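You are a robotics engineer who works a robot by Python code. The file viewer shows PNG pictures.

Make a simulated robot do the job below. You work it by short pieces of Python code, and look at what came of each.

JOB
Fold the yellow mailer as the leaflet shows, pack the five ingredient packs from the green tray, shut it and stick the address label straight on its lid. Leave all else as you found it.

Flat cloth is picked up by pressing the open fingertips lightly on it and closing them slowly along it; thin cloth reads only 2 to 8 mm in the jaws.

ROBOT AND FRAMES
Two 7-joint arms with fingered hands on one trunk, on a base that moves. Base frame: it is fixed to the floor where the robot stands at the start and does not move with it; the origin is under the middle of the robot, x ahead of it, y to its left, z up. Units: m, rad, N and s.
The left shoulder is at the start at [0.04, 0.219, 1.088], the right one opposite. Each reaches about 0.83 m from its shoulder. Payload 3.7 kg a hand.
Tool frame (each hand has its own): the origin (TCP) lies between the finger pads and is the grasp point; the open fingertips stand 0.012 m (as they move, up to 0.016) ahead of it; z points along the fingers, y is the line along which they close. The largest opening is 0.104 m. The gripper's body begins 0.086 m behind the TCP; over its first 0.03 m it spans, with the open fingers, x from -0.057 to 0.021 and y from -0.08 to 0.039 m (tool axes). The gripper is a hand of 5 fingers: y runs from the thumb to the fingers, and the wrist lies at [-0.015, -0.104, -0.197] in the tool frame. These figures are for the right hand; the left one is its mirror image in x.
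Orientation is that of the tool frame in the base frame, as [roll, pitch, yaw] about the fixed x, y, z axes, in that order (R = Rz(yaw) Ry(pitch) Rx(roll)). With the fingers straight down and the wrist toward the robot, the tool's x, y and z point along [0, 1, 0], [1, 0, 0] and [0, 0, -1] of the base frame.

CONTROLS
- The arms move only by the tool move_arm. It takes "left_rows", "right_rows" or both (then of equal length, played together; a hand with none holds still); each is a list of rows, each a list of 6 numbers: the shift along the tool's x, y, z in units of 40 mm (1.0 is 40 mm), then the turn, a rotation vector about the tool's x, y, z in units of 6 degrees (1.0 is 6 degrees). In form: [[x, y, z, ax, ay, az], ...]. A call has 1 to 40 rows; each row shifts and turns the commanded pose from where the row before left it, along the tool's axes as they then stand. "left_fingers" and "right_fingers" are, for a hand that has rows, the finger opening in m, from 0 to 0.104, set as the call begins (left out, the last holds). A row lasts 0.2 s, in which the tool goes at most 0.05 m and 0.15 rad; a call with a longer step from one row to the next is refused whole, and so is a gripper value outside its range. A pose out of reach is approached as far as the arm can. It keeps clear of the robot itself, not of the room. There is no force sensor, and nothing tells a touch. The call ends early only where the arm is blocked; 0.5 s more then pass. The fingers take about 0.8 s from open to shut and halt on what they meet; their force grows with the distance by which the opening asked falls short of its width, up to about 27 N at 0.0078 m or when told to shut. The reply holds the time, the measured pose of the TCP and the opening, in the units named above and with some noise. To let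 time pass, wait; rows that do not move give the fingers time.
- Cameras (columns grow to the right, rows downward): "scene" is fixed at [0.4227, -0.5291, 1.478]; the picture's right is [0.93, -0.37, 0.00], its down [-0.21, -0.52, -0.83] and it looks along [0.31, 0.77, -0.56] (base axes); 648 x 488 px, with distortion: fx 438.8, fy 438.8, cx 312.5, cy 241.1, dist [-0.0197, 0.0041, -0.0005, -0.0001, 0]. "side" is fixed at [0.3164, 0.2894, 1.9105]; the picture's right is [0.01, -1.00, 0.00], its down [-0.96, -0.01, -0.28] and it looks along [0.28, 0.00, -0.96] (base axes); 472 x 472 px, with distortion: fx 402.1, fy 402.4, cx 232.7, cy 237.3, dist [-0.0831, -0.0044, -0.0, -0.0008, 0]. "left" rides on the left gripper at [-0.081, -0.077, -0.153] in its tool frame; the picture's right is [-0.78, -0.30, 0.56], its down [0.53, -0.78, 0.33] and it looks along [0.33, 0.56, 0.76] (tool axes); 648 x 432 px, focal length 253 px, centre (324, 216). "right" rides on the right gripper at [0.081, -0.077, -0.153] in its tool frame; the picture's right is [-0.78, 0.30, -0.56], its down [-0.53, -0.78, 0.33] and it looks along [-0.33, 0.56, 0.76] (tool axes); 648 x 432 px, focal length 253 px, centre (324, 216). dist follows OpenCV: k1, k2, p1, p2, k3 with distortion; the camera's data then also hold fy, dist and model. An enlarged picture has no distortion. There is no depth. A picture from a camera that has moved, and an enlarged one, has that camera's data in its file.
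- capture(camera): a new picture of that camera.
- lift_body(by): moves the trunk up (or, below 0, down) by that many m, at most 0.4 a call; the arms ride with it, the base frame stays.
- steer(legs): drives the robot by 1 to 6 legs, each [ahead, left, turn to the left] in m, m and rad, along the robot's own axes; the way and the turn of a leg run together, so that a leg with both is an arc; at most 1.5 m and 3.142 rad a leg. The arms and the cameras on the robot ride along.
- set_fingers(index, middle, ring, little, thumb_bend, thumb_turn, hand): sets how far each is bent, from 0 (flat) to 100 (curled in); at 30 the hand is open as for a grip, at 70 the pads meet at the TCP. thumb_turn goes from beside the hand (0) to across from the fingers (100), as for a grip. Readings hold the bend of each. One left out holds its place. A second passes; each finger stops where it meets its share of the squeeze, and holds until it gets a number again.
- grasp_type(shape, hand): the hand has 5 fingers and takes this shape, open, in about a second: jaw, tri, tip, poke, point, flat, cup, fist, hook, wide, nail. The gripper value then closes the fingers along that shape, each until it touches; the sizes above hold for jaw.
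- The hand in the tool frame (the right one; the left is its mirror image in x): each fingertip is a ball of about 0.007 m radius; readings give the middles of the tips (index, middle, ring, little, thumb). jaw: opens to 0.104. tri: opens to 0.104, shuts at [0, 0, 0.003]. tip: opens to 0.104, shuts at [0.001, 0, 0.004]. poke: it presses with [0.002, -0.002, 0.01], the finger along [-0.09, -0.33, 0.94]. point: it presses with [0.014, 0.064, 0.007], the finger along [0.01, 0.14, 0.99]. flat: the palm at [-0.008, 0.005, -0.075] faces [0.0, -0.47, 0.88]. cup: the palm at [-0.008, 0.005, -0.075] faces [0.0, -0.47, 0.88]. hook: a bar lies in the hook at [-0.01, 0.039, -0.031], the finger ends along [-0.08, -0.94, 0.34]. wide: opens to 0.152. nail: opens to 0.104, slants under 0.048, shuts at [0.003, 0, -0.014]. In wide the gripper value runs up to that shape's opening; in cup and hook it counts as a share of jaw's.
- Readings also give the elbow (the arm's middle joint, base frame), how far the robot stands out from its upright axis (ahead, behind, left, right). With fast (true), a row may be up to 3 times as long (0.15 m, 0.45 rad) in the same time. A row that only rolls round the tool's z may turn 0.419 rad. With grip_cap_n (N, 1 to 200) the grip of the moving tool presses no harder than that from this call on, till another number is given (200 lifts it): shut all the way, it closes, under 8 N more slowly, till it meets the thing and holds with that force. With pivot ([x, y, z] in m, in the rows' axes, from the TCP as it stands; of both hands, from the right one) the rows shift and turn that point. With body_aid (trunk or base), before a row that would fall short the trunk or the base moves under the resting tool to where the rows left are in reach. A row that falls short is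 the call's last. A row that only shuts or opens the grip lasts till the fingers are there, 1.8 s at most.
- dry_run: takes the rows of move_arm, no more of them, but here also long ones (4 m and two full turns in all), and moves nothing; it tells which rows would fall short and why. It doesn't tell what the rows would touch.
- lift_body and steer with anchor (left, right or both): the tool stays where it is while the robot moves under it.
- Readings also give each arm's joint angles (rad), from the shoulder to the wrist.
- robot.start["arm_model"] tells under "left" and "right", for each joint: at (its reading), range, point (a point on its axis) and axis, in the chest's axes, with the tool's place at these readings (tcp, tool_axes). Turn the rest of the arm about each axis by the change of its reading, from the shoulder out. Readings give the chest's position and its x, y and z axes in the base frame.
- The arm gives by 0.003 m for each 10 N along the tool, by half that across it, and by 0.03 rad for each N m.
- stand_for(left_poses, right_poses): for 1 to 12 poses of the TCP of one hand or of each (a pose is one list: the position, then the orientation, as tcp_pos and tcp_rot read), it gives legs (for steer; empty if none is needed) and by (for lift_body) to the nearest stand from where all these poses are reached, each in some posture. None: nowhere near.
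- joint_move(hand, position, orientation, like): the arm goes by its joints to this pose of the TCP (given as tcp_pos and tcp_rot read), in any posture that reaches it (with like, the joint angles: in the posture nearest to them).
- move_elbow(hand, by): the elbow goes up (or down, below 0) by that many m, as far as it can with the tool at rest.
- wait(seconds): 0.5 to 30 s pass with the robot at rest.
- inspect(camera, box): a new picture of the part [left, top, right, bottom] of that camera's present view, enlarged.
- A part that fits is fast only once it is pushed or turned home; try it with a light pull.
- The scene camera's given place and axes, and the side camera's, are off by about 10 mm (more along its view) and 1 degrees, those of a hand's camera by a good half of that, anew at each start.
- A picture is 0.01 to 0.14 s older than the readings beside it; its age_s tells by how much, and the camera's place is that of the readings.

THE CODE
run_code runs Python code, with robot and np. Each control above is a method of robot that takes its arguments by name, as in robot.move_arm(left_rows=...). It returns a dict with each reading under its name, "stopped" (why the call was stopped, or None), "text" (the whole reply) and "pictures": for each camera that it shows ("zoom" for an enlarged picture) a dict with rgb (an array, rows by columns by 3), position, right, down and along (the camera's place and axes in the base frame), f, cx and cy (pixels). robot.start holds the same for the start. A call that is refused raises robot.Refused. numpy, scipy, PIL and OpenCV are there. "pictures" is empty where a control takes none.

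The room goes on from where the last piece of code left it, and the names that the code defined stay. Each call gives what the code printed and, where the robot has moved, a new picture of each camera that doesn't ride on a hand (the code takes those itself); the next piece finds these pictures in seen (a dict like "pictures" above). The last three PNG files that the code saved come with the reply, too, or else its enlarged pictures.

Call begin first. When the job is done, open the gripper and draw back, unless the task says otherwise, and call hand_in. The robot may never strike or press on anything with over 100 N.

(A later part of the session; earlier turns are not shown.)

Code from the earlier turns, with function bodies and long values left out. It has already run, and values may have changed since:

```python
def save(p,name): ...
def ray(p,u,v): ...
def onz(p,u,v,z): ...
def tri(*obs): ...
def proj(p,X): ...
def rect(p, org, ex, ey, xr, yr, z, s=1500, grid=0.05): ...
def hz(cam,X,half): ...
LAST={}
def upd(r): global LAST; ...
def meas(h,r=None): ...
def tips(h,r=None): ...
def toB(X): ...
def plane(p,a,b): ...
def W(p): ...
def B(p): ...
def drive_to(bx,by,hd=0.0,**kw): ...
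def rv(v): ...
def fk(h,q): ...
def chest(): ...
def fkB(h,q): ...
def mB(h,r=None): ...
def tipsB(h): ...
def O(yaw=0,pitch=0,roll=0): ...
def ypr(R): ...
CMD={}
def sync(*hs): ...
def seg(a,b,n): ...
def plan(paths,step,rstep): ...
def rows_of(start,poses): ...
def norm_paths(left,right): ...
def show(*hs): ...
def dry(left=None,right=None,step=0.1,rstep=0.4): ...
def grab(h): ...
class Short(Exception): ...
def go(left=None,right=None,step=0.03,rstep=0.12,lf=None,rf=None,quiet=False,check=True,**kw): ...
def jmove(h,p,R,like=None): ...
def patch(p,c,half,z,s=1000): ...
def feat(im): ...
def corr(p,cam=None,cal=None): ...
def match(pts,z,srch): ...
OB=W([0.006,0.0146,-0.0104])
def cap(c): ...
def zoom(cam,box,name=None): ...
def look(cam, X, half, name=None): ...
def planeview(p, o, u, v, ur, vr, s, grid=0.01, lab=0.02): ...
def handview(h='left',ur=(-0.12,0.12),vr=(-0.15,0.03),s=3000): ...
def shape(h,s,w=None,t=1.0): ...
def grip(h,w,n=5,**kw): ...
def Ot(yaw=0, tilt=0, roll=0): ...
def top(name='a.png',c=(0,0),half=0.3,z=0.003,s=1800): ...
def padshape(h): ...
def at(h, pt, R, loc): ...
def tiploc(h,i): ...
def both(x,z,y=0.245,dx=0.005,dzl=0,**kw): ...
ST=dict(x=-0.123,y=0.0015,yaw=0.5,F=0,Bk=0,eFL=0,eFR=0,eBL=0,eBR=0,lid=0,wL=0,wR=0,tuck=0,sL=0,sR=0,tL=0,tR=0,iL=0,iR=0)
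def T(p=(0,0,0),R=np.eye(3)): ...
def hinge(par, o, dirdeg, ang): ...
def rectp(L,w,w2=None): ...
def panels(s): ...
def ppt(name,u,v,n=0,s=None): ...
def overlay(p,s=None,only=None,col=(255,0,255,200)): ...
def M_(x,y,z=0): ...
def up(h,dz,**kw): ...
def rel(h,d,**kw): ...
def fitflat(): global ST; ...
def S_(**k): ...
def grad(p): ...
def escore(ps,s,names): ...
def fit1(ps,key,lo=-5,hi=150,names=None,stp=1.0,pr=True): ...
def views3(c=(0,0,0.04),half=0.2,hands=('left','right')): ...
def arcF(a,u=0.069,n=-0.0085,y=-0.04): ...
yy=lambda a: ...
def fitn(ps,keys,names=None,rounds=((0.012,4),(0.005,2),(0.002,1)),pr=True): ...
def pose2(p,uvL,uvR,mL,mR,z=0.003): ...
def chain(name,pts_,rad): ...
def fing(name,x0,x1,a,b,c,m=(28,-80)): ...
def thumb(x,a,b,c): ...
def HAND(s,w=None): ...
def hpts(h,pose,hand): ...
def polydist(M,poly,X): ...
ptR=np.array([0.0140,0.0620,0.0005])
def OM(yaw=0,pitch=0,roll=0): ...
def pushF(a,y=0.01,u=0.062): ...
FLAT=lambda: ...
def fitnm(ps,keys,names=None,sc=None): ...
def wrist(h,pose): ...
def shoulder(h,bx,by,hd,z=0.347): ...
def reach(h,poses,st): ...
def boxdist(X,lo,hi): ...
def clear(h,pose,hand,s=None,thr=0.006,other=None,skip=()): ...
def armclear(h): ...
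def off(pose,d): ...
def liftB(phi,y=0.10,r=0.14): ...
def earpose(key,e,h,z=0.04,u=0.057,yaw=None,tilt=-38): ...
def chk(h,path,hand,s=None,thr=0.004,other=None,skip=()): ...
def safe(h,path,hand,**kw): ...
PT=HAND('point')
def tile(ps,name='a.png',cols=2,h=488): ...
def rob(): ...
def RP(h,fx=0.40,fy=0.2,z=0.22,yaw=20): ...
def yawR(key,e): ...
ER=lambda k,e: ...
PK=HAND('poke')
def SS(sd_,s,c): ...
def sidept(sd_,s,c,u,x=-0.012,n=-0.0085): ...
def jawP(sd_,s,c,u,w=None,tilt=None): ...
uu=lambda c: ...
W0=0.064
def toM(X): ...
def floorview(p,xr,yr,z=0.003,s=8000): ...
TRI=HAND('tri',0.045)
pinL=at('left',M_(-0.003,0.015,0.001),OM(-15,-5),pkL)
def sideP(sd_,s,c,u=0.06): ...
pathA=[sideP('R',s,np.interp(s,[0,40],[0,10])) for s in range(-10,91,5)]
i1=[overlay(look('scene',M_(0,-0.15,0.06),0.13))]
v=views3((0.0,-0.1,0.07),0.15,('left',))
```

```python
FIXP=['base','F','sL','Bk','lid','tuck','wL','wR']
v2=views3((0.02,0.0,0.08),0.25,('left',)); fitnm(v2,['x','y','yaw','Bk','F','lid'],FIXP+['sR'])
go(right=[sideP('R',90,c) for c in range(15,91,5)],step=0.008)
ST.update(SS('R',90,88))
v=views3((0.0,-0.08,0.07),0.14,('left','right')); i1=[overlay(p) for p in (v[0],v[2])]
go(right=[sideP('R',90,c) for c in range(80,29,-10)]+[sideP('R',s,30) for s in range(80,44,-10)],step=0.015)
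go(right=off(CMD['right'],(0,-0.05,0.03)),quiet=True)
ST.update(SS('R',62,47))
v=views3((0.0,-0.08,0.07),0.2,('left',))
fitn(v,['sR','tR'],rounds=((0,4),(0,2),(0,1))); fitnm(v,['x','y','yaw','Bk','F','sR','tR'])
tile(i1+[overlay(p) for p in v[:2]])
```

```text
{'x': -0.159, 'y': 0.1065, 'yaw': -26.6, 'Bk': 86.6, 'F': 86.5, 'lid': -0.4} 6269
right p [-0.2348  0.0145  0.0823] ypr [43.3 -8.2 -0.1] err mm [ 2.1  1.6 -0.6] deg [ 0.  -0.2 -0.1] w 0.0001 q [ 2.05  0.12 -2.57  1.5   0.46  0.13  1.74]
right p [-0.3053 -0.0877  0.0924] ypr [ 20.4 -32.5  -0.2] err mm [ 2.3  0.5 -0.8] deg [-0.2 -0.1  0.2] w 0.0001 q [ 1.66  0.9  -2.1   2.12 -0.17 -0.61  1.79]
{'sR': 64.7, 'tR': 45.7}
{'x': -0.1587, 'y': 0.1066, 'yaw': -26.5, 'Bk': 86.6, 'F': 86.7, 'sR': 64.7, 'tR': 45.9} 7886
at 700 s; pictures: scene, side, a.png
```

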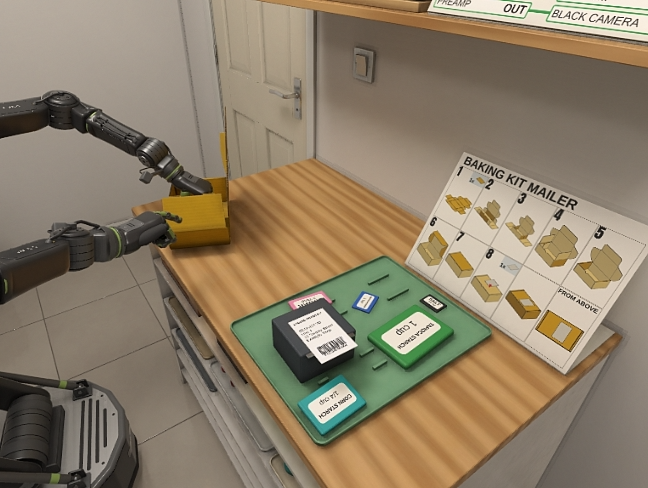

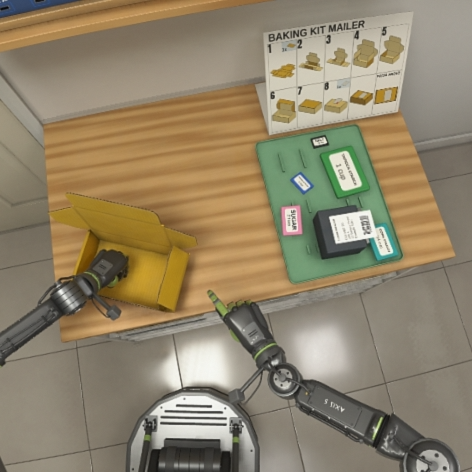

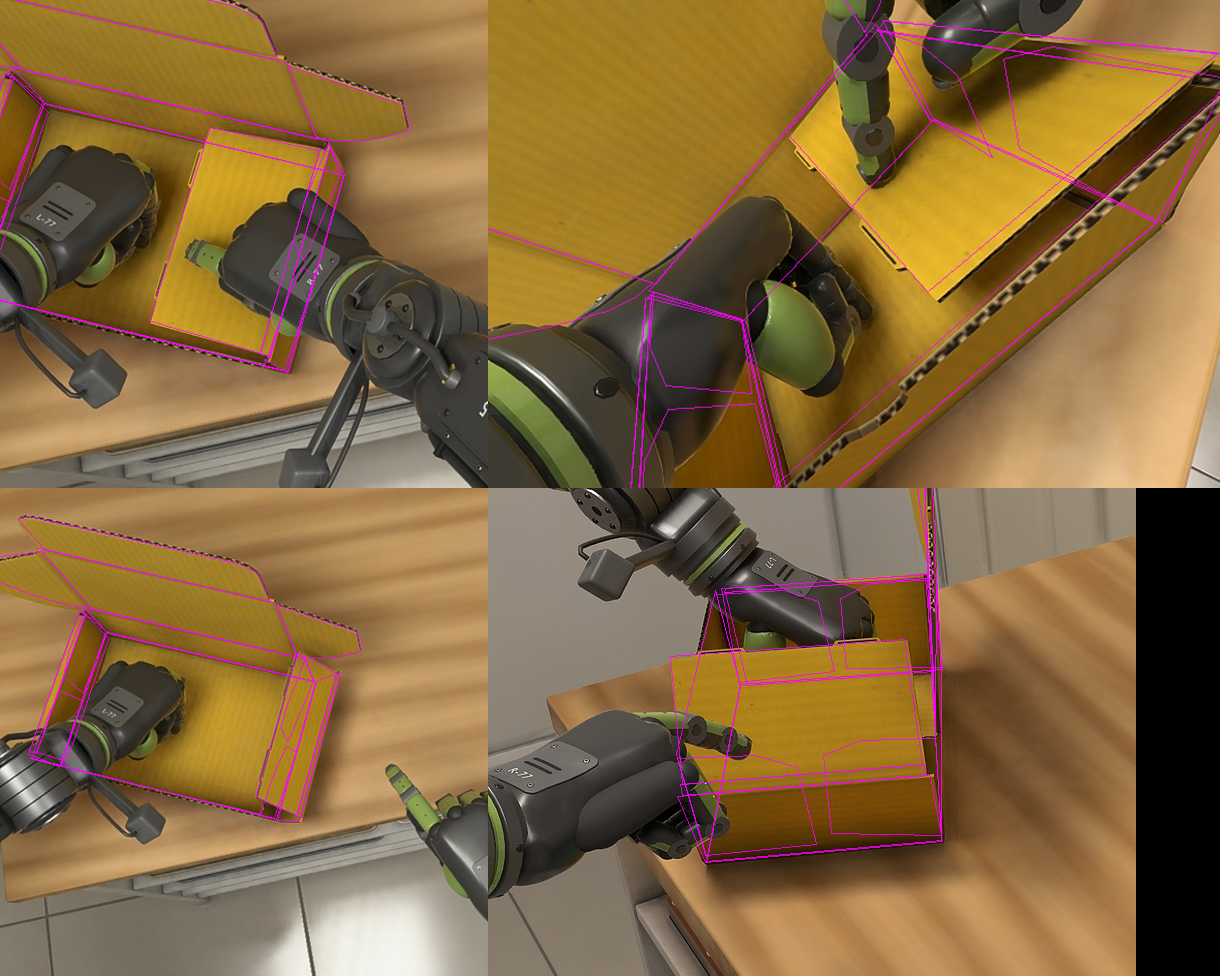

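```python
go(right=off(CMD['right'],(0,-0.04,0.04)),quiet=True)
shape('right','jaw',None,t=0.5); grip('right',W0,n=6,grip_cap_n=200); upd(robot.wait(seconds=1.5)); print(LAST['right_fingertips'])
upd(robot.move_elbow(hand='right',by=-0.14)); sync('right'); show('right'); armclear('right')
p0=jawP('R',50,46,0.055,W0)[0]
B1=[jawP('R',s,c,0.055,W0)[0] for s,c in [(60,46),(70,50),(80,52),(90,55),(90,62),(90,70),(90,80),(90,90)]]
B2=[jawP('R',90,c,uu(c)) for c in range(100,151,10)]
print(chk('right',[off(p0,(0,-0.04,0)),p0],HAND('jaw',W0)))
for c,(p,w) in zip(range(100,151,10),B2): print(c,clear('right',p,HAND('jaw',w),SS('R',90,c),other=(pinL,PK),thr=0.003))
dry(right=[off(p0,(0,-0.04,0)),p0]+B1+[b[0] for b in B2]+[(M_(-0.012,-0.1175,0.022),OM(90,0))]);
```

```text
[[0.0059, 0.0388, 0.0046], [-0.0112, 0.0391, 0.0043], [-0.0271, 0.0407, 0.0], [-0.0418, 0.0419, -0.0125], [0.0003, -0.0399, 0.0028]]
right p [-0.3453 -0.1694  0.1616] ypr [ 20.3 -32.5  -0.1] err mm [0. 0. 0.] deg [0. 0. 0.] w 0.0644 q [ 0.66  1.17 -0.68  2.22  0.87 -0.62  0.48]
right elbow [-0.766 -0.407  0.216] wrist [-0.522 -0.253  0.271] {}
True
100 idxT/iR:0 midT/iR:0 thT/eFR:0 thT/sR:1
110 idxT/iR:0 midT/iR:0 thT/eFR:0 thT/sR:1 th2/tR:3
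120 idxT/iR:0 midT/iR:0 thT/eFR:0 thT/sR:1 th2/tR:2
130 idxT/iR:0 midT/iR:0 thT/eFR:0 thT/sR:1
140 idxT/iR:0 midT/iR:0 thT/eFR:0 thT/sR:1
150 idxT/iR:0 midT/iR:0 thT/eFR:0 thT/sR:1 ringT/iR:3
every row is in reach
right fingertips at the last pose, as now bent (base frame): [[0.489, 0.513, 0.838], [0.505, 0.509, 0.838], [0.521, 0.507, 0.843], [0.536, 0.505, 0.855], [0.477, 0.435, 0.84]]
at 710 s; pictures: scene, side
```

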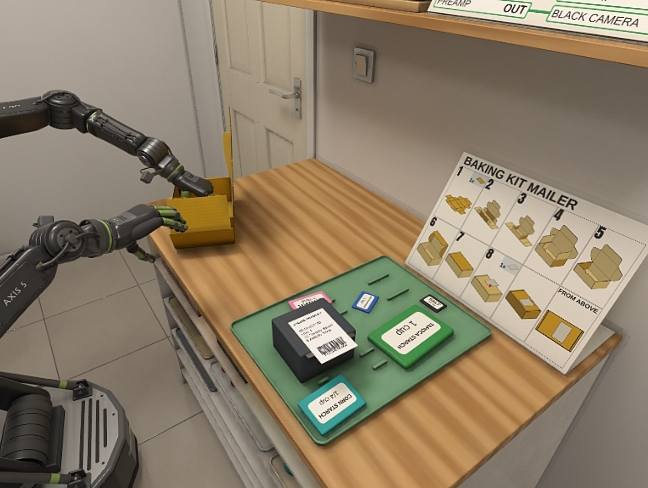

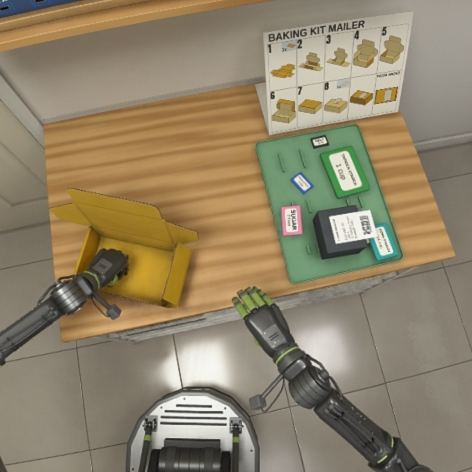

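```python
v=views3((0.0,0.0,0.07),0.22,('left',))
fitn(v,['x','y','yaw']); fitnm(v,['x','y','yaw','Bk','F','sR','tR'])
show('left'); print(toM(tipsB('left')[0]))
tile([overlay(p) for p in v],cols=3)
```

```text
{'x': -0.1507, 'y': 0.101, 'yaw': -25.0}
{'x': -0.1505, 'y': 0.1013, 'yaw': -25.0, 'Bk': 86.5, 'F': 88.1, 'sR': 61.1, 'tR': 46.8} 9401
left p [-0.147   0.1183  0.0118] ypr [-41.7  -5.6  -0.3] err mm [ 4.5 -1.3  7.9] deg [-0.6 -0.3 -0.1] w 0.0 q [ 1.48  0.67 -1.82  1.44  1.17 -0.56  0.54]
[-0.0119  0.0151  0.0114]
at 710 s; pictures: a.png
```

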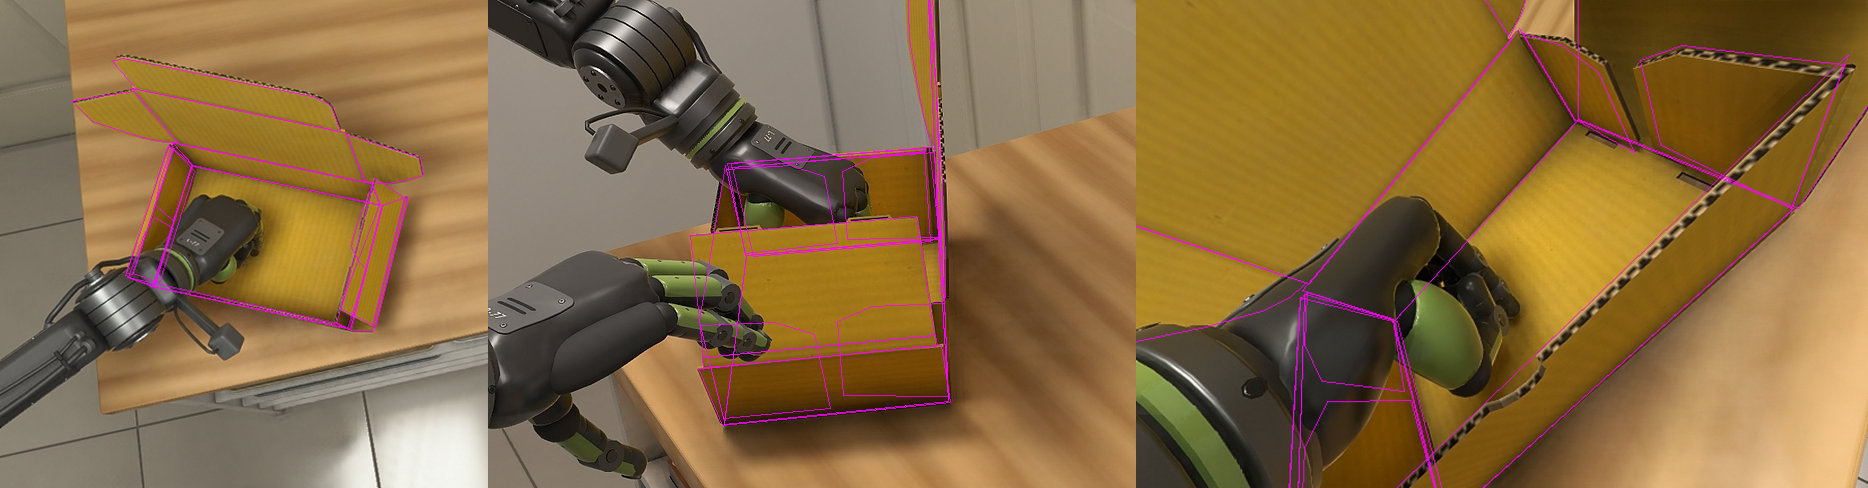

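```python
p0=jawP('R',48,46,0.055,W0)[0]
safe('right',[off(p0,(0,-0.04,0)),p0],HAND('jaw',W0)); armclear('right')
go(right=[jawP('R',s,c,0.055,W0)[0] for s,c in [(60,46),(70,50),(80,52),(90,55),(90,62),(90,70),(90,80),(90,90)]],step=0.008)
ST.update(SS('R',90,90)); i1=[overlay(cap('left'))]
for c in range(100,161,10):
    p,w=jawP('R',90,c,np.interp(c,[90,130,160],[0.055,0.046,0.052])); go(right=p,rf=w,step=0.004,rstep=0.05,quiet=True); print(c,round(w,4),LAST['right_grip_width'],((mB('right')[0]-CMD['right'][0])*1000).round(1))
ST.update(SS('R',90,160))
v=views3((0.0,-0.05,0.05),0.18,('left','right'))
fitnm(v[:3],['x','y','yaw','Bk','F'],FIXP+['sR']); print(toM(tipsB('right')))
tile(i1+[overlay(p) for p in v[:3]])
```

```text
right p [-0.2488 -0.0831  0.0986] ypr [ 64.8 -47.8  -0.1] err mm [ 0.5 -0.5  0.8] deg [-0.2  0.  -0.3] w 0.0644 q [ 0.8   0.53 -0.66  1.23  2.2  -1.05 -1.37]
right elbow [-0.619 -0.301  0.131] wrist [-0.327 -0.286  0.154] {'table': 0.094, 'tray': 0.085}
right p [-0.203   0.0168  0.0868] ypr [ 65.  -14.9  -0.2] err mm [-0.3 -1.   2. ] deg [-0.2 -0.1 -0.1] w 0.0649 q [ 1.23  0.29 -1.13  1.11  1.72 -1.01 -0.79]
100 0.056 0.057 [0.9 0.6 1.2]
110 0.0521 0.053 [1.2 0.8 0.5]
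120 0.0475 0.0474 [ 1.4 -0.6  1.3]
130 0.0422 0.0427 [1.1 0.9 1.4]
140 0.0389 0.0366 [ 0.1 -0.1  2.4]
150 0.0339 0.0292 [-1.6  1.   1.8]
160 0.0273 0.0281 [0.1 0.3 3.4]
{'x': -0.1516, 'y': 0.1029, 'yaw': -25.1, 'Bk': 86.9, 'F': 88.5} 5399
[[-0.0159 -0.0905  0.0411]
 [ 0.0011 -0.0891  0.0401]
 [ 0.0165 -0.0896  0.0445]
 [ 0.0327 -0.0902  0.0566]
 [-0.0102 -0.1247  0.0426]]
at 724 s; pictures: scene, side, a.png
```

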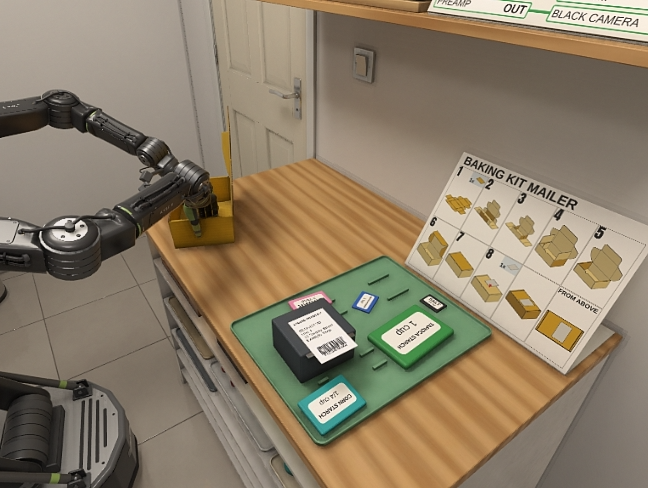

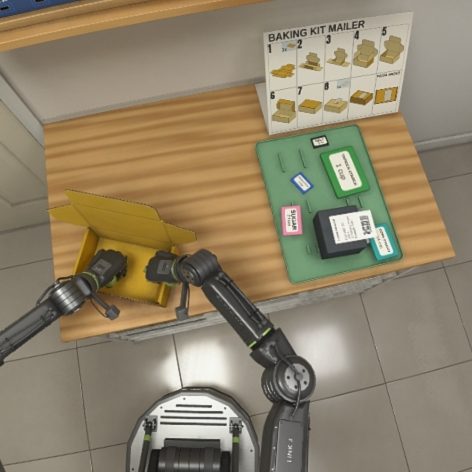

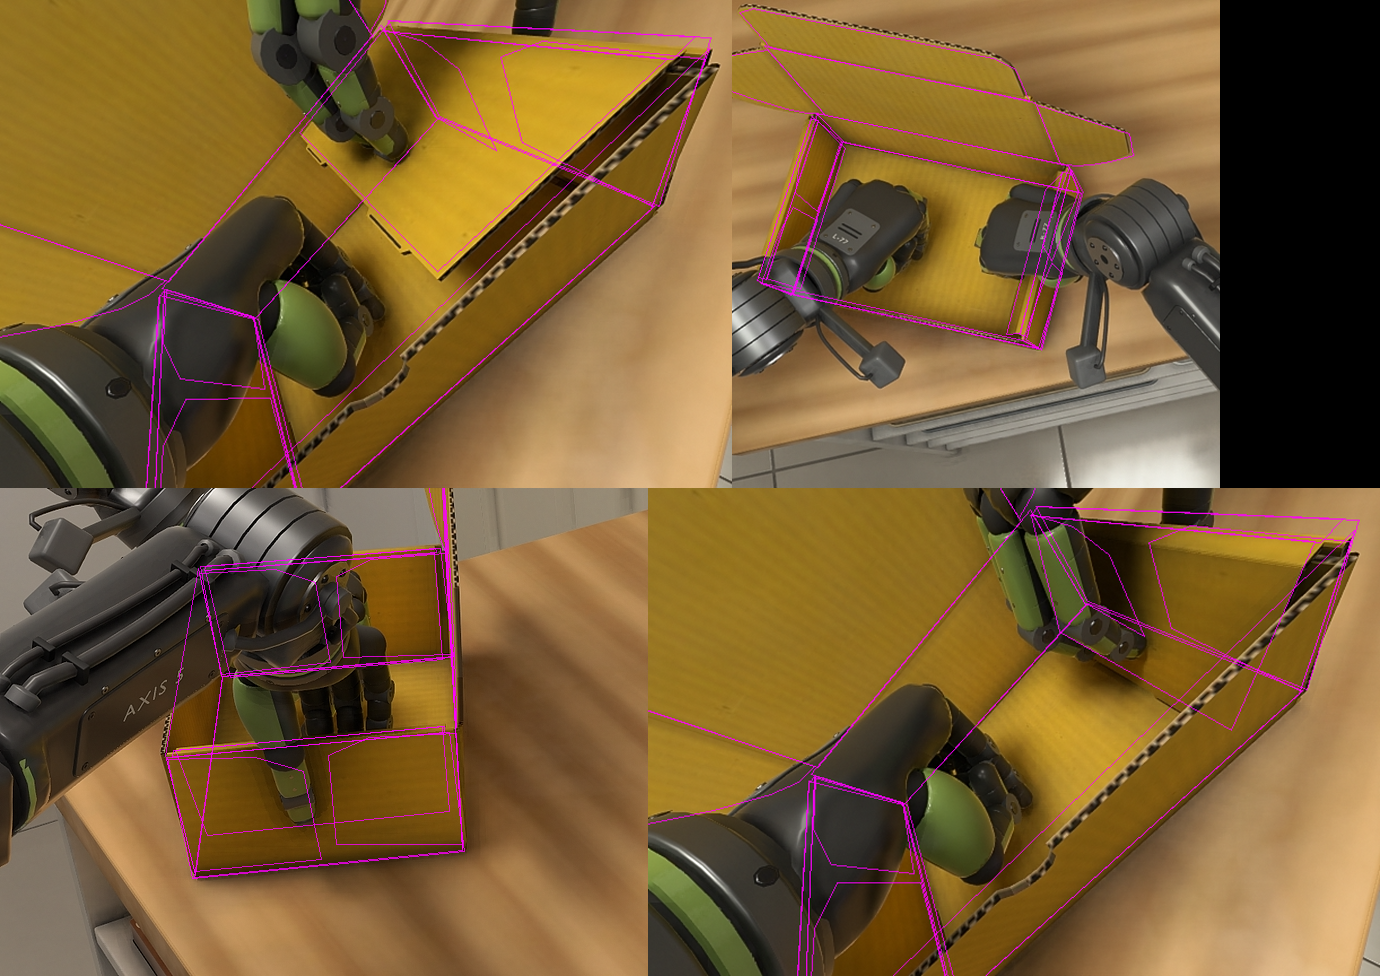

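```python
G=lambda y,z:(M_(-0.012,-y,z),OM(90,0))
go(right=G(0.1085,0.035),rf=0.034,step=0.002); upd(robot.wait(seconds=0.6))
go(right=G(0.1085,0.022),step=0.003); print(toM(tipsB('right')),LAST['right_grip_width'])
go(right=G(0.114,0.023),rf=0.02,step=0.002); print(LAST['right_grip_width'])
go(right=G(0.117,0.025),rf=0.0,step=0.001); upd(robot.wait(seconds=1)); print(toM(tipsB('right')),LAST['right_grip_width'])
ST.update(SS('R',90,180))
a=look('left',M_(-0.02,-0.11,0.003),0.035); b=look('left',M_(0,-0.11,0.03),0.07)
tile([a,b])
```

```text
right p [-0.2083  0.0116  0.0354] ypr [64.8  0.2 -0.2] err mm [0.2 1.9 0.4] deg [-0.3 -0.1 -0.1] w 0.0336 q [ 1.28  0.2  -1.28  0.99  1.61 -1.09 -0.72]
right p [-0.2078  0.011   0.0266] ypr [64.9 -0.1 -0.5] err mm [0.7 1.2 4.6] deg [-0.1 -0.5  0. ] w 0.0314 q [ 1.26  0.19 -1.28  0.97  1.61 -1.07 -0.74]
[[-0.0171 -0.0836  0.0222]
 [-0.0012 -0.0852  0.0239]
 [ 0.0161 -0.0834  0.0267]
 [ 0.0315 -0.0849  0.0388]
 [-0.0115 -0.126   0.0249]] 0.0314
right p [-0.2106  0.0055  0.0247] ypr [65.   0.  -0.5] err mm [0.2 0.7 1.7] deg [-0.2 -0.4  0.1] w 0.0225 q [ 1.26  0.21 -1.28  1.    1.61 -1.08 -0.74]
0.0225
right p [-0.2121  0.0028  0.0242] ypr [65.   0.3 -0.2] err mm [ 0.   0.7 -0.8] deg [-0.3 -0.   0.1] w 0.0129 q [ 1.26  0.22 -1.28  1.01  1.6  -1.08 -0.73]
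[[-0.0182 -0.1039  0.0204]
 [-0.0015 -0.1032  0.021 ]
 [ 0.0145 -0.1033  0.024 ]
 [ 0.0293 -0.1034  0.0386]
 [-0.0131 -0.1225  0.0243]] 0.0113
at 731 s; pictures: scene, side, a.png
```

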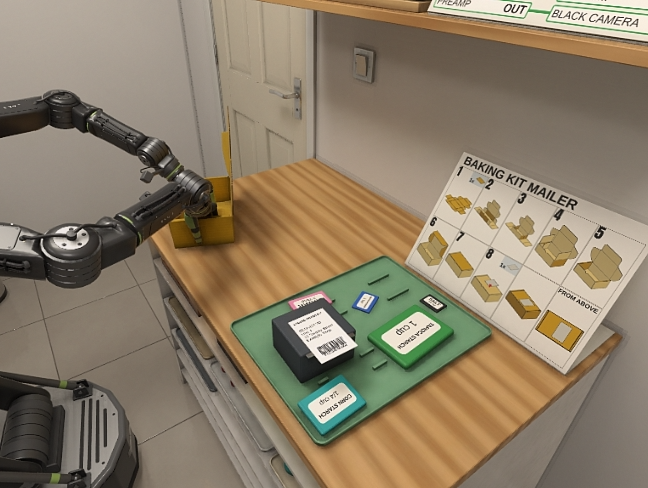

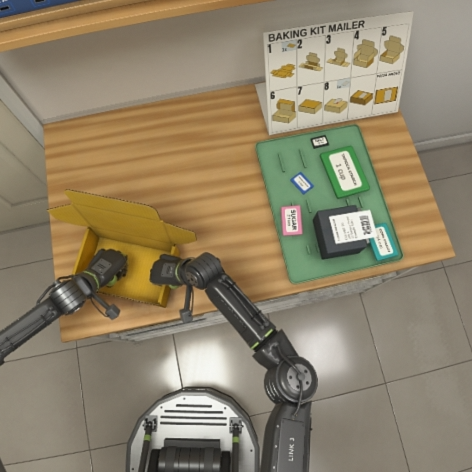

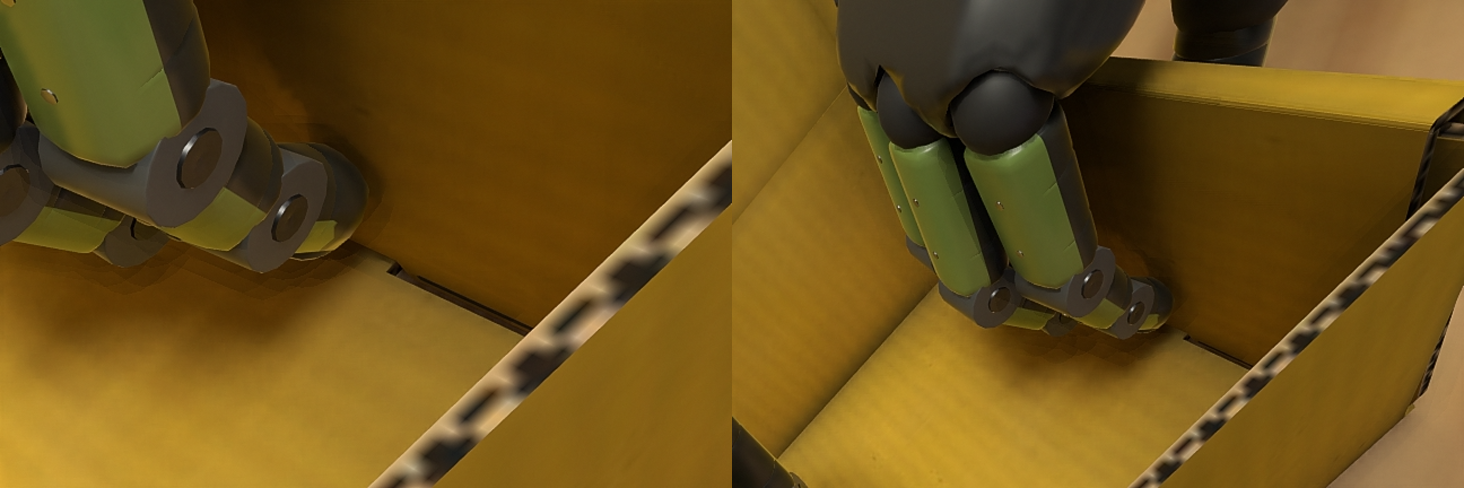

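```python
go(right=G(0.117,0.019),step=0.002); go(right=G(0.117,0.023),step=0.002,quiet=True)
grip('right',0.04,n=5)
go(right=G(0.117,0.125),step=0.02,quiet=True)
go(right=(M_(-0.08,-0.22,0.17),OM(70,0)),quiet=True); sync('right')
go(left=[off(CMD['left'],(0,0,0.03)),off(CMD['left'],(-0.01,0,0.12))],quiet=True); sync('left')
a=look('left',M_(0,-0.11,0.02),0.07); b=look('right',M_(0,0.11,0.02),0.08)
go(left=(M_(-0.13,0.12,0.17),OM(0,0)),quiet=True)
v=views3((0.0,0.0,0.07),0.2,())
ST.update(eFL=90,eFR=90,eBL=90,eBR=90)
BOXP=['base','F','Bk','lid','tuck','wL','wR','sL','sR','tL','tR']
fitnm(v,['x','y','yaw','Bk','F','lid'],BOXP)
tile([a,b,v[0],v[1]])
```

```text
right p [-0.2116  0.0031  0.024 ] ypr [65.  -0.  -0.4] err mm [0.5 1.  5. ] deg [-0.1 -0.4  0.1] w 0.0114 q [ 1.25  0.22 -1.27  1.    1.61 -1.08 -0.74]
{'x': -0.1511, 'y': 0.1055, 'yaw': -25.2, 'Bk': 86.8, 'F': 88.9, 'lid': -0.9} 6930
at 741 s; pictures: scene, side, a.png
```

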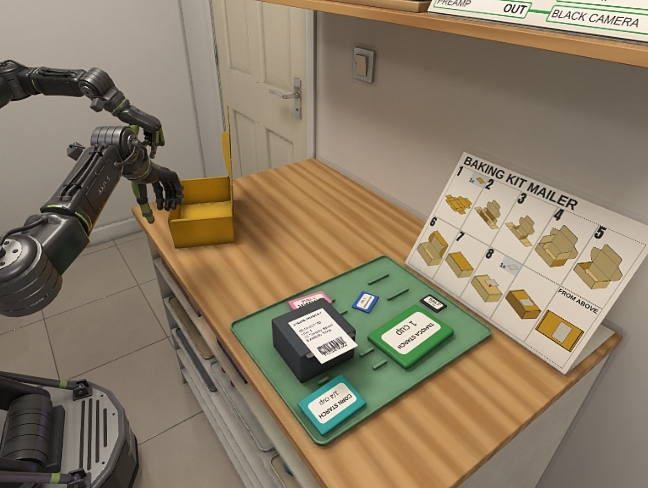

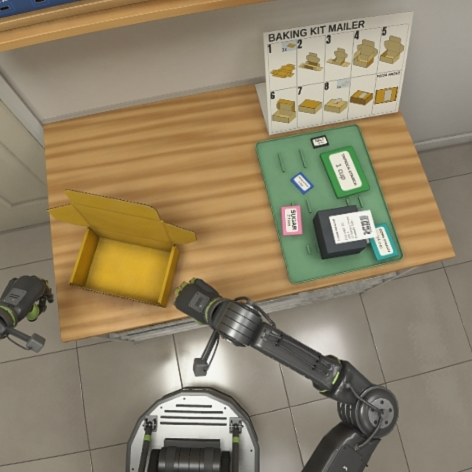

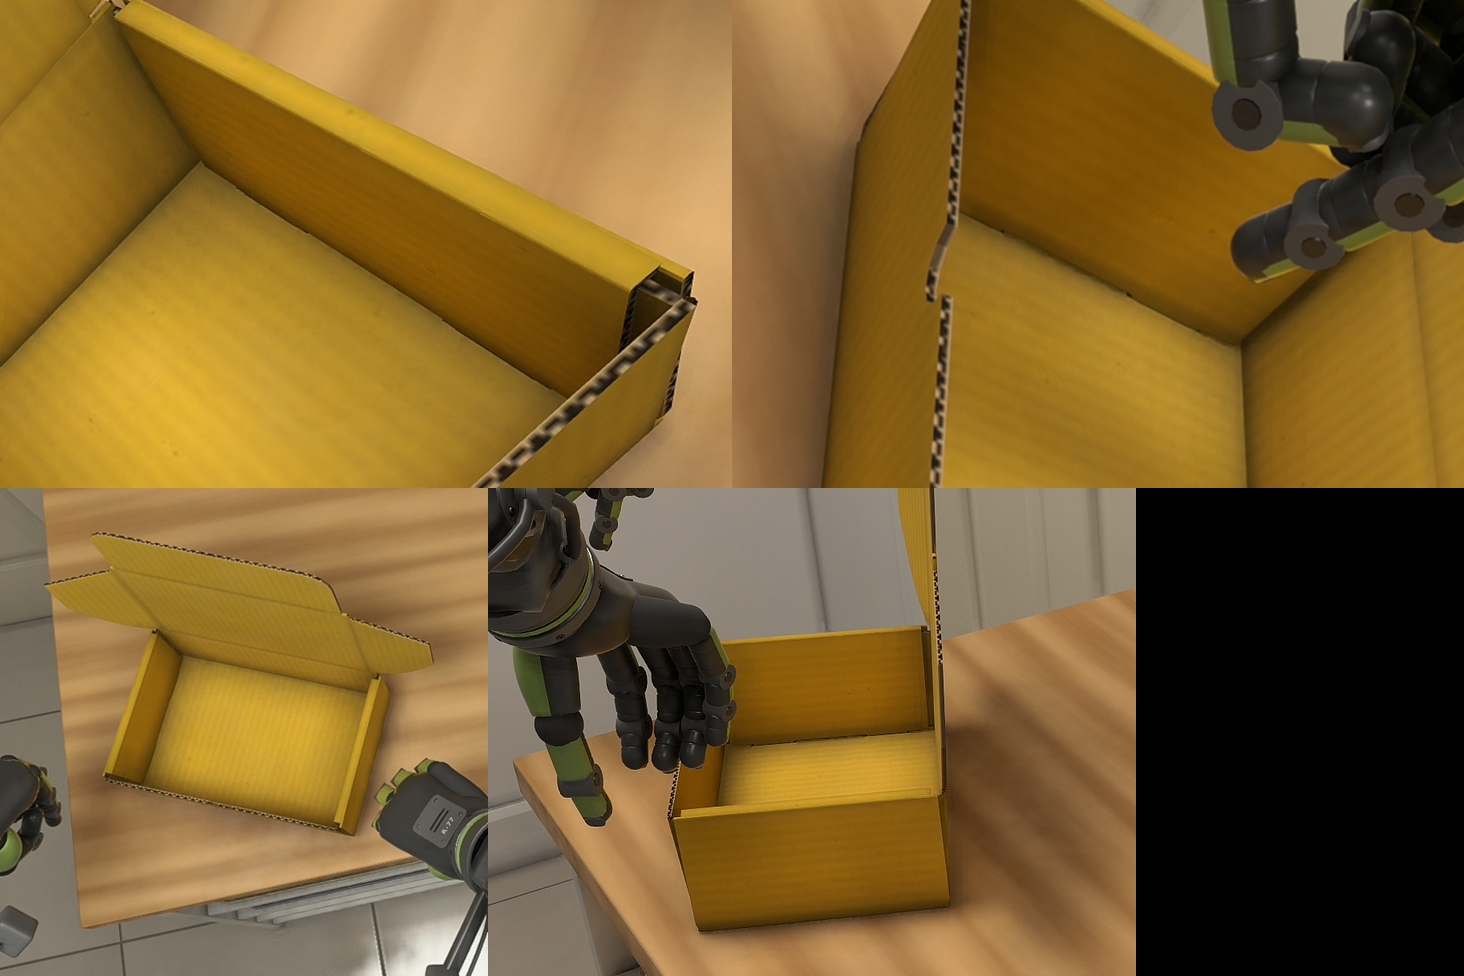

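```python
go(right=([-0.36,-0.25,0.22],O(15,0)),quiet=True)
shape('left','tri',0.045,t=1.5)
g=(M_(-0.077,0.035,0.062),OM(0,0))
safe('left',[off(g,(0,0,0.09)),g],TRI,thr=0.002,step=0.02)
grip('left',0.0,n=6,grip_cap_n=20); print(LAST['left_grip_width'])
s0_=dict(ST); path=[]
for k in np.linspace(0,1,8)[1:]:
    ST.update(x=s0_['x']+(-0.155-s0_['x'])*k,y=s0_['y']+(0.02-s0_['y'])*k,yaw=s0_['yaw']+(0-s0_['yaw'])*k); path.append((M_(-0.077,0.035,0.063),OM(0,0)))
go(left=path,step=0.006,rstep=0.035)
grip('left',0.045,n=4); go(left=off(CMD['left'],(0,0,0.08)),quiet=True); sync('left')
go(left=([-0.36,0.33,0.2],O(-30,0)),quiet=True)
v=views3((0.0,0.0,0.07),0.24,())
def refit(v,keys=('x','y','yaw'),names=None,wide=True):
    names=names or BOXP
    if wide:
        best=max(((escore(v,S_(x=ST['x']+dx,y=ST['y']+dy,yaw=ST['yaw']+da),names),dx,dy,da) for dx in np.arange(-0.012,0.0121,0.004) for dy in np.arange(-0.012,0.0121,0.004) for da in np.arange(-9,9.1,1.5)))
        ST['x']+=best[1];ST['y']+=best[2];ST['yaw']+=best[3]
    fitnm(v,list(keys),names)
refit(v)
tile([overlay(p,only=BOXP) for p in v])
```

```text
left p [-0.2066  0.1717  0.0627] ypr [-25.1  -0.   -0.1] err mm [-0.8  1.7  0.7] deg [-0.1  0.   0.1] w 0.0437 q [ 1.64  0.85 -1.84  1.82  1.01 -0.92  1.01]
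0.0
left p [-0.2313  0.0546  0.0637] ypr [ 0.1 -0.   0.2] err mm [ 0.7 -0.4  0.7] deg [ 0.2 -0.   0.1] w 0.0 q [ 1.58  0.41 -1.77  1.7   0.89 -1.4   1.66]
{'x': -0.1528, 'y': 0.0245, 'yaw': 2.9} 7398
at 765 s; pictures: scene, side, a.png
```

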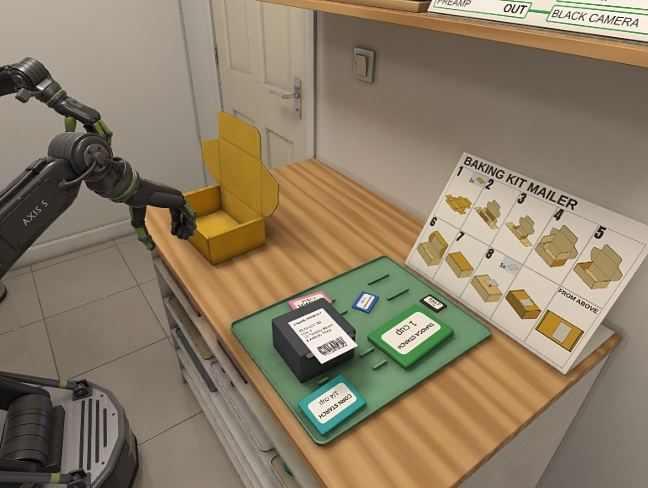

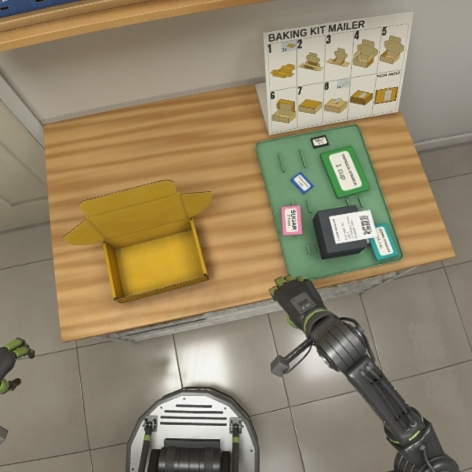

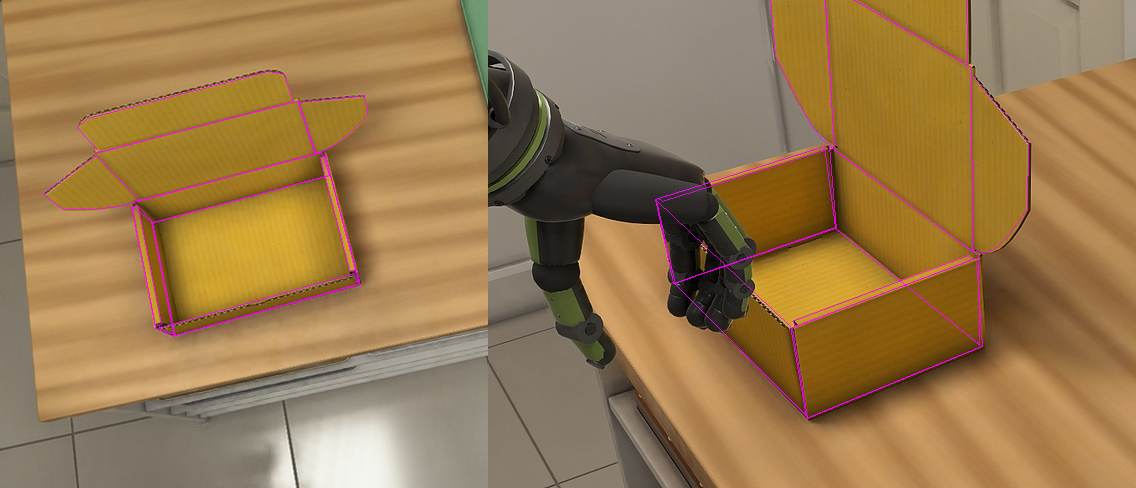

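```python
ta=look('side',[-0.07,-0.49,0.02],0.25); tb=look('scene',[-0.07,-0.49,0.02],0.17)
def topv(p,z,xr=(-0.32,0.17),yr=(-0.68,-0.3),s=2400):
    im,d=planeview(p,[0,0,z],[0,-1,0],[-1,0,0],(-yr[1],-yr[0]),(-xr[1],-xr[0]),s,0.01,0.05); return np.array(im)
save(np.hstack([topv(ta,0.02),topv(tb,0.02)]),'b.png')
```

```text
at 765 s; pictures: b.png
```

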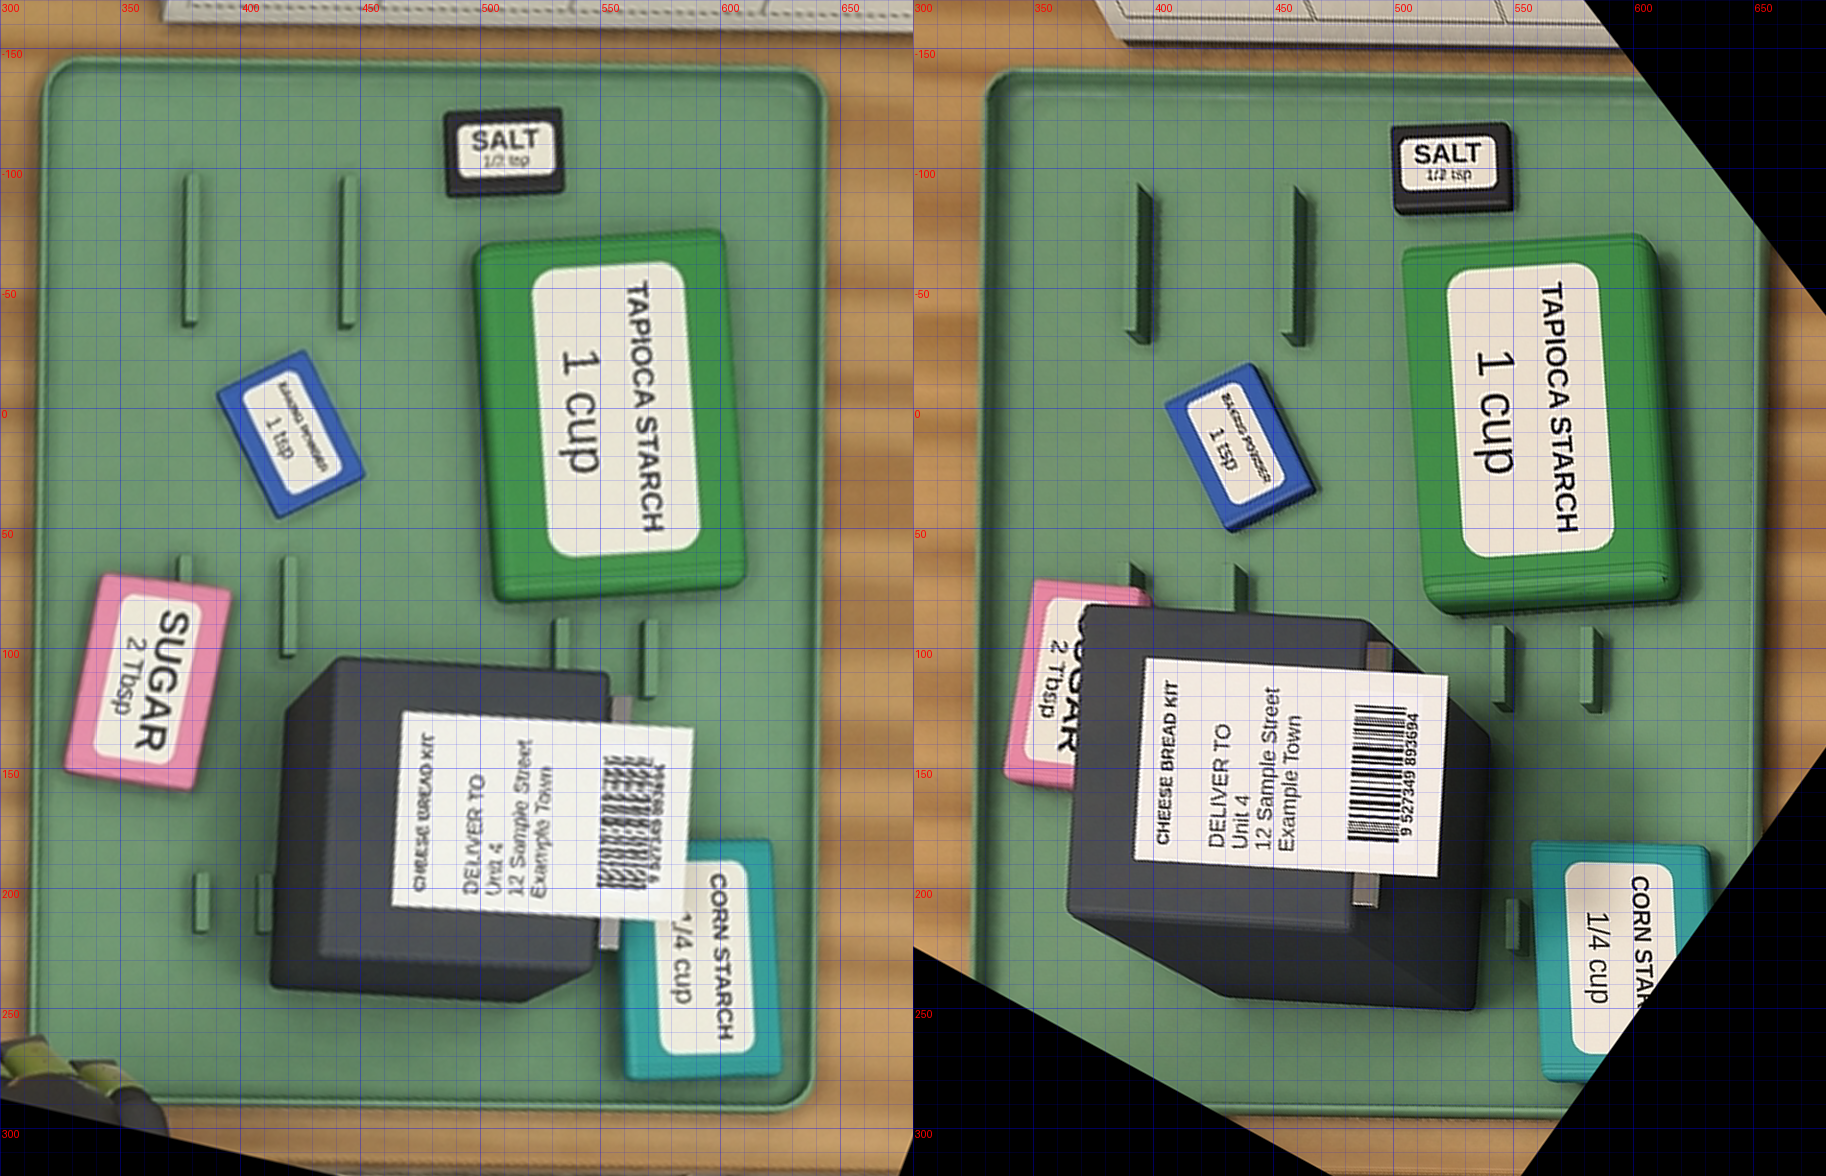

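```python
def rp(u,v): return np.array([0.17-v/2400,-0.3-u/2400,0.02])
def tri2(a,b):
    X1=rp(*a);X2=rp(b[0]-913,b[1]); X,e=tri((ta,*proj(ta,W(X1))[0]),(tb,*proj(tb,W(X2))[0])); return B(X),e[0]
for k,(a,b) in {'tapioca c':((616,409),(1530,410)),'salt c':((506,150),(1449,163)),'bp c':((292,434),(1236,444)),'sugar tl':((102,574),(1035,580)),'sugar bl':((64,770),(1004,773)),'sugar S':((172,612),(1105,612)),
 'corn stick tr':((746,861),(1672,864)),'corn C':((718,880),(1640,884)),
 'lab1':((402,711),(1146,658)),'lab2':((693,729),(1448,676)),'lab3':((683,921),(1437,877)),'lab4':((392,905),(1135,859)),
 'h1':((337,657),(1085,604)),'h2':((609,672),(1368,621)),'h3':((593,968),(1352,930)),'h4':((320,955),(1068,912)),'bar a':((631,697),(1389,644)),'bar b':((618,949),(1378,907)),
 'rib top':((348,323),(1288,332)),'rib base':((346,329),(1304,346)),'tray corner':((50,70),(992,84))}.items(): print(k,*tri2(a,b))
def onB(p,uv,z): X=rp(*uv); return B(onz(p,*proj(p,W(X))[0],OB[2]+z))
PACK={}
for k,cs,z in [('tapioca',[(472,246),(724,228),(747,585),(496,602)],0.016),('salt',[(443,113),(562,107),(566,191),(447,197)],0.008),('bp',[(217,392),(304,350),(366,475),(279,518)],0.008),('sugar',[(102,574),(232,591),(192,791),(63,770)],0.016),('corn',[(618,843),(771,838),(783,1075),(627,1080)],0.012)]:
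    C=np.array([onB(ta,c,z) for c in cs]); e1=(C[1]-C[0]+C[2]-C[3])/2; e2=(C[0]-C[3]+C[1]-C[2])/2
    PACK[k]=dict(c=C.mean(0),dy=np.linalg.norm(e1),dx=np.linalg.norm(e2),yaw=np.degrees(np.arctan2(e2[1],e2[0]))); print(k,PACK[k])
tile([look('scene',[-0.11,-0.36,0.02],0.06),look('scene',[-0.23,-0.58,0.03],0.07),look('scene',[0.05,-0.53,0.01],0.09),look('right',[-0.11,-0.36,0.02],0.07)])
```

```text
tapioca c [-0.0003 -0.5568  0.0195] 0.0001
salt c [ 0.1137 -0.5153  0.008 ] 0.0002
bp c [-0.0059 -0.4251  0.0082] 0.0003
sugar tl [-0.0666 -0.344   0.0127] 0.0001
sugar bl [-0.1474 -0.3288  0.0104] 0.0009
sugar S [-0.0815 -0.3737  0.0129] 0.0012
corn stick tr [-0.1873 -0.6134  0.0145] 0.0002
corn C [-0.196  -0.6008  0.016 ] 0.0002
lab1 [-0.1428 -0.4484  0.0788] 0.0
lab2 [-0.1499 -0.5629  0.0791] 0.0001
lab3 [-0.2257 -0.5588  0.0792] 0.0001
lab4 [-0.2191 -0.4444  0.079 ] 0.0001
h1 [-0.1209 -0.4234  0.0767] 0.0
h2 [-0.127  -0.5307  0.0765] 0.0002
h3 [-0.244  -0.5245  0.0762] 0.0005
h4 [-0.2382 -0.4169  0.0766] 0.0003
bar a [-0.1367 -0.5393  0.0773] 0.0002
bar b [-0.236  -0.5345  0.0764] 0.0001
rib top [ 0.0403 -0.4483  0.0097] 0.0004
rib base [ 0.0407 -0.4495  0.0025] 0.0002
tray corner [ 0.1463 -0.3227  0.0094] 0.0002
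tapioca {'c': array([-0.0014, -0.5556,  0.016 ]), 'dy': np.float64(0.10543547027212619), 'dx': np.float64(0.14943303061274552), 'yaw': np.float64(3.7731913814637896)}
salt {'c': array([ 0.1127, -0.5145,  0.008 ]), 'dy': np.float64(0.05020332774877778), 'dx': np.float64(0.03543643750012951), 'yaw': np.float64(2.7281993950692622)}
bp {'c': array([-0.006 , -0.4248,  0.008 ]), 'dy': np.float64(0.04079647246000322), 'dx': np.float64(0.058985520197098164), 'yaw': np.float64(26.289608062844543)}
sugar {'c': array([-0.1128, -0.3622,  0.016 ]), 'dy': np.float64(0.0547393848970968), 'dx': np.float64(0.08444526192824442), 'yaw': np.float64(-11.279034522063984)}
corn {'c': array([-0.2281, -0.5951,  0.012 ]), 'dy': np.float64(0.06488995087234525), 'dx': np.float64(0.0995955880601971), 'yaw': np.float64(2.53868206794987)}
at 765 s; pictures: a.png
```

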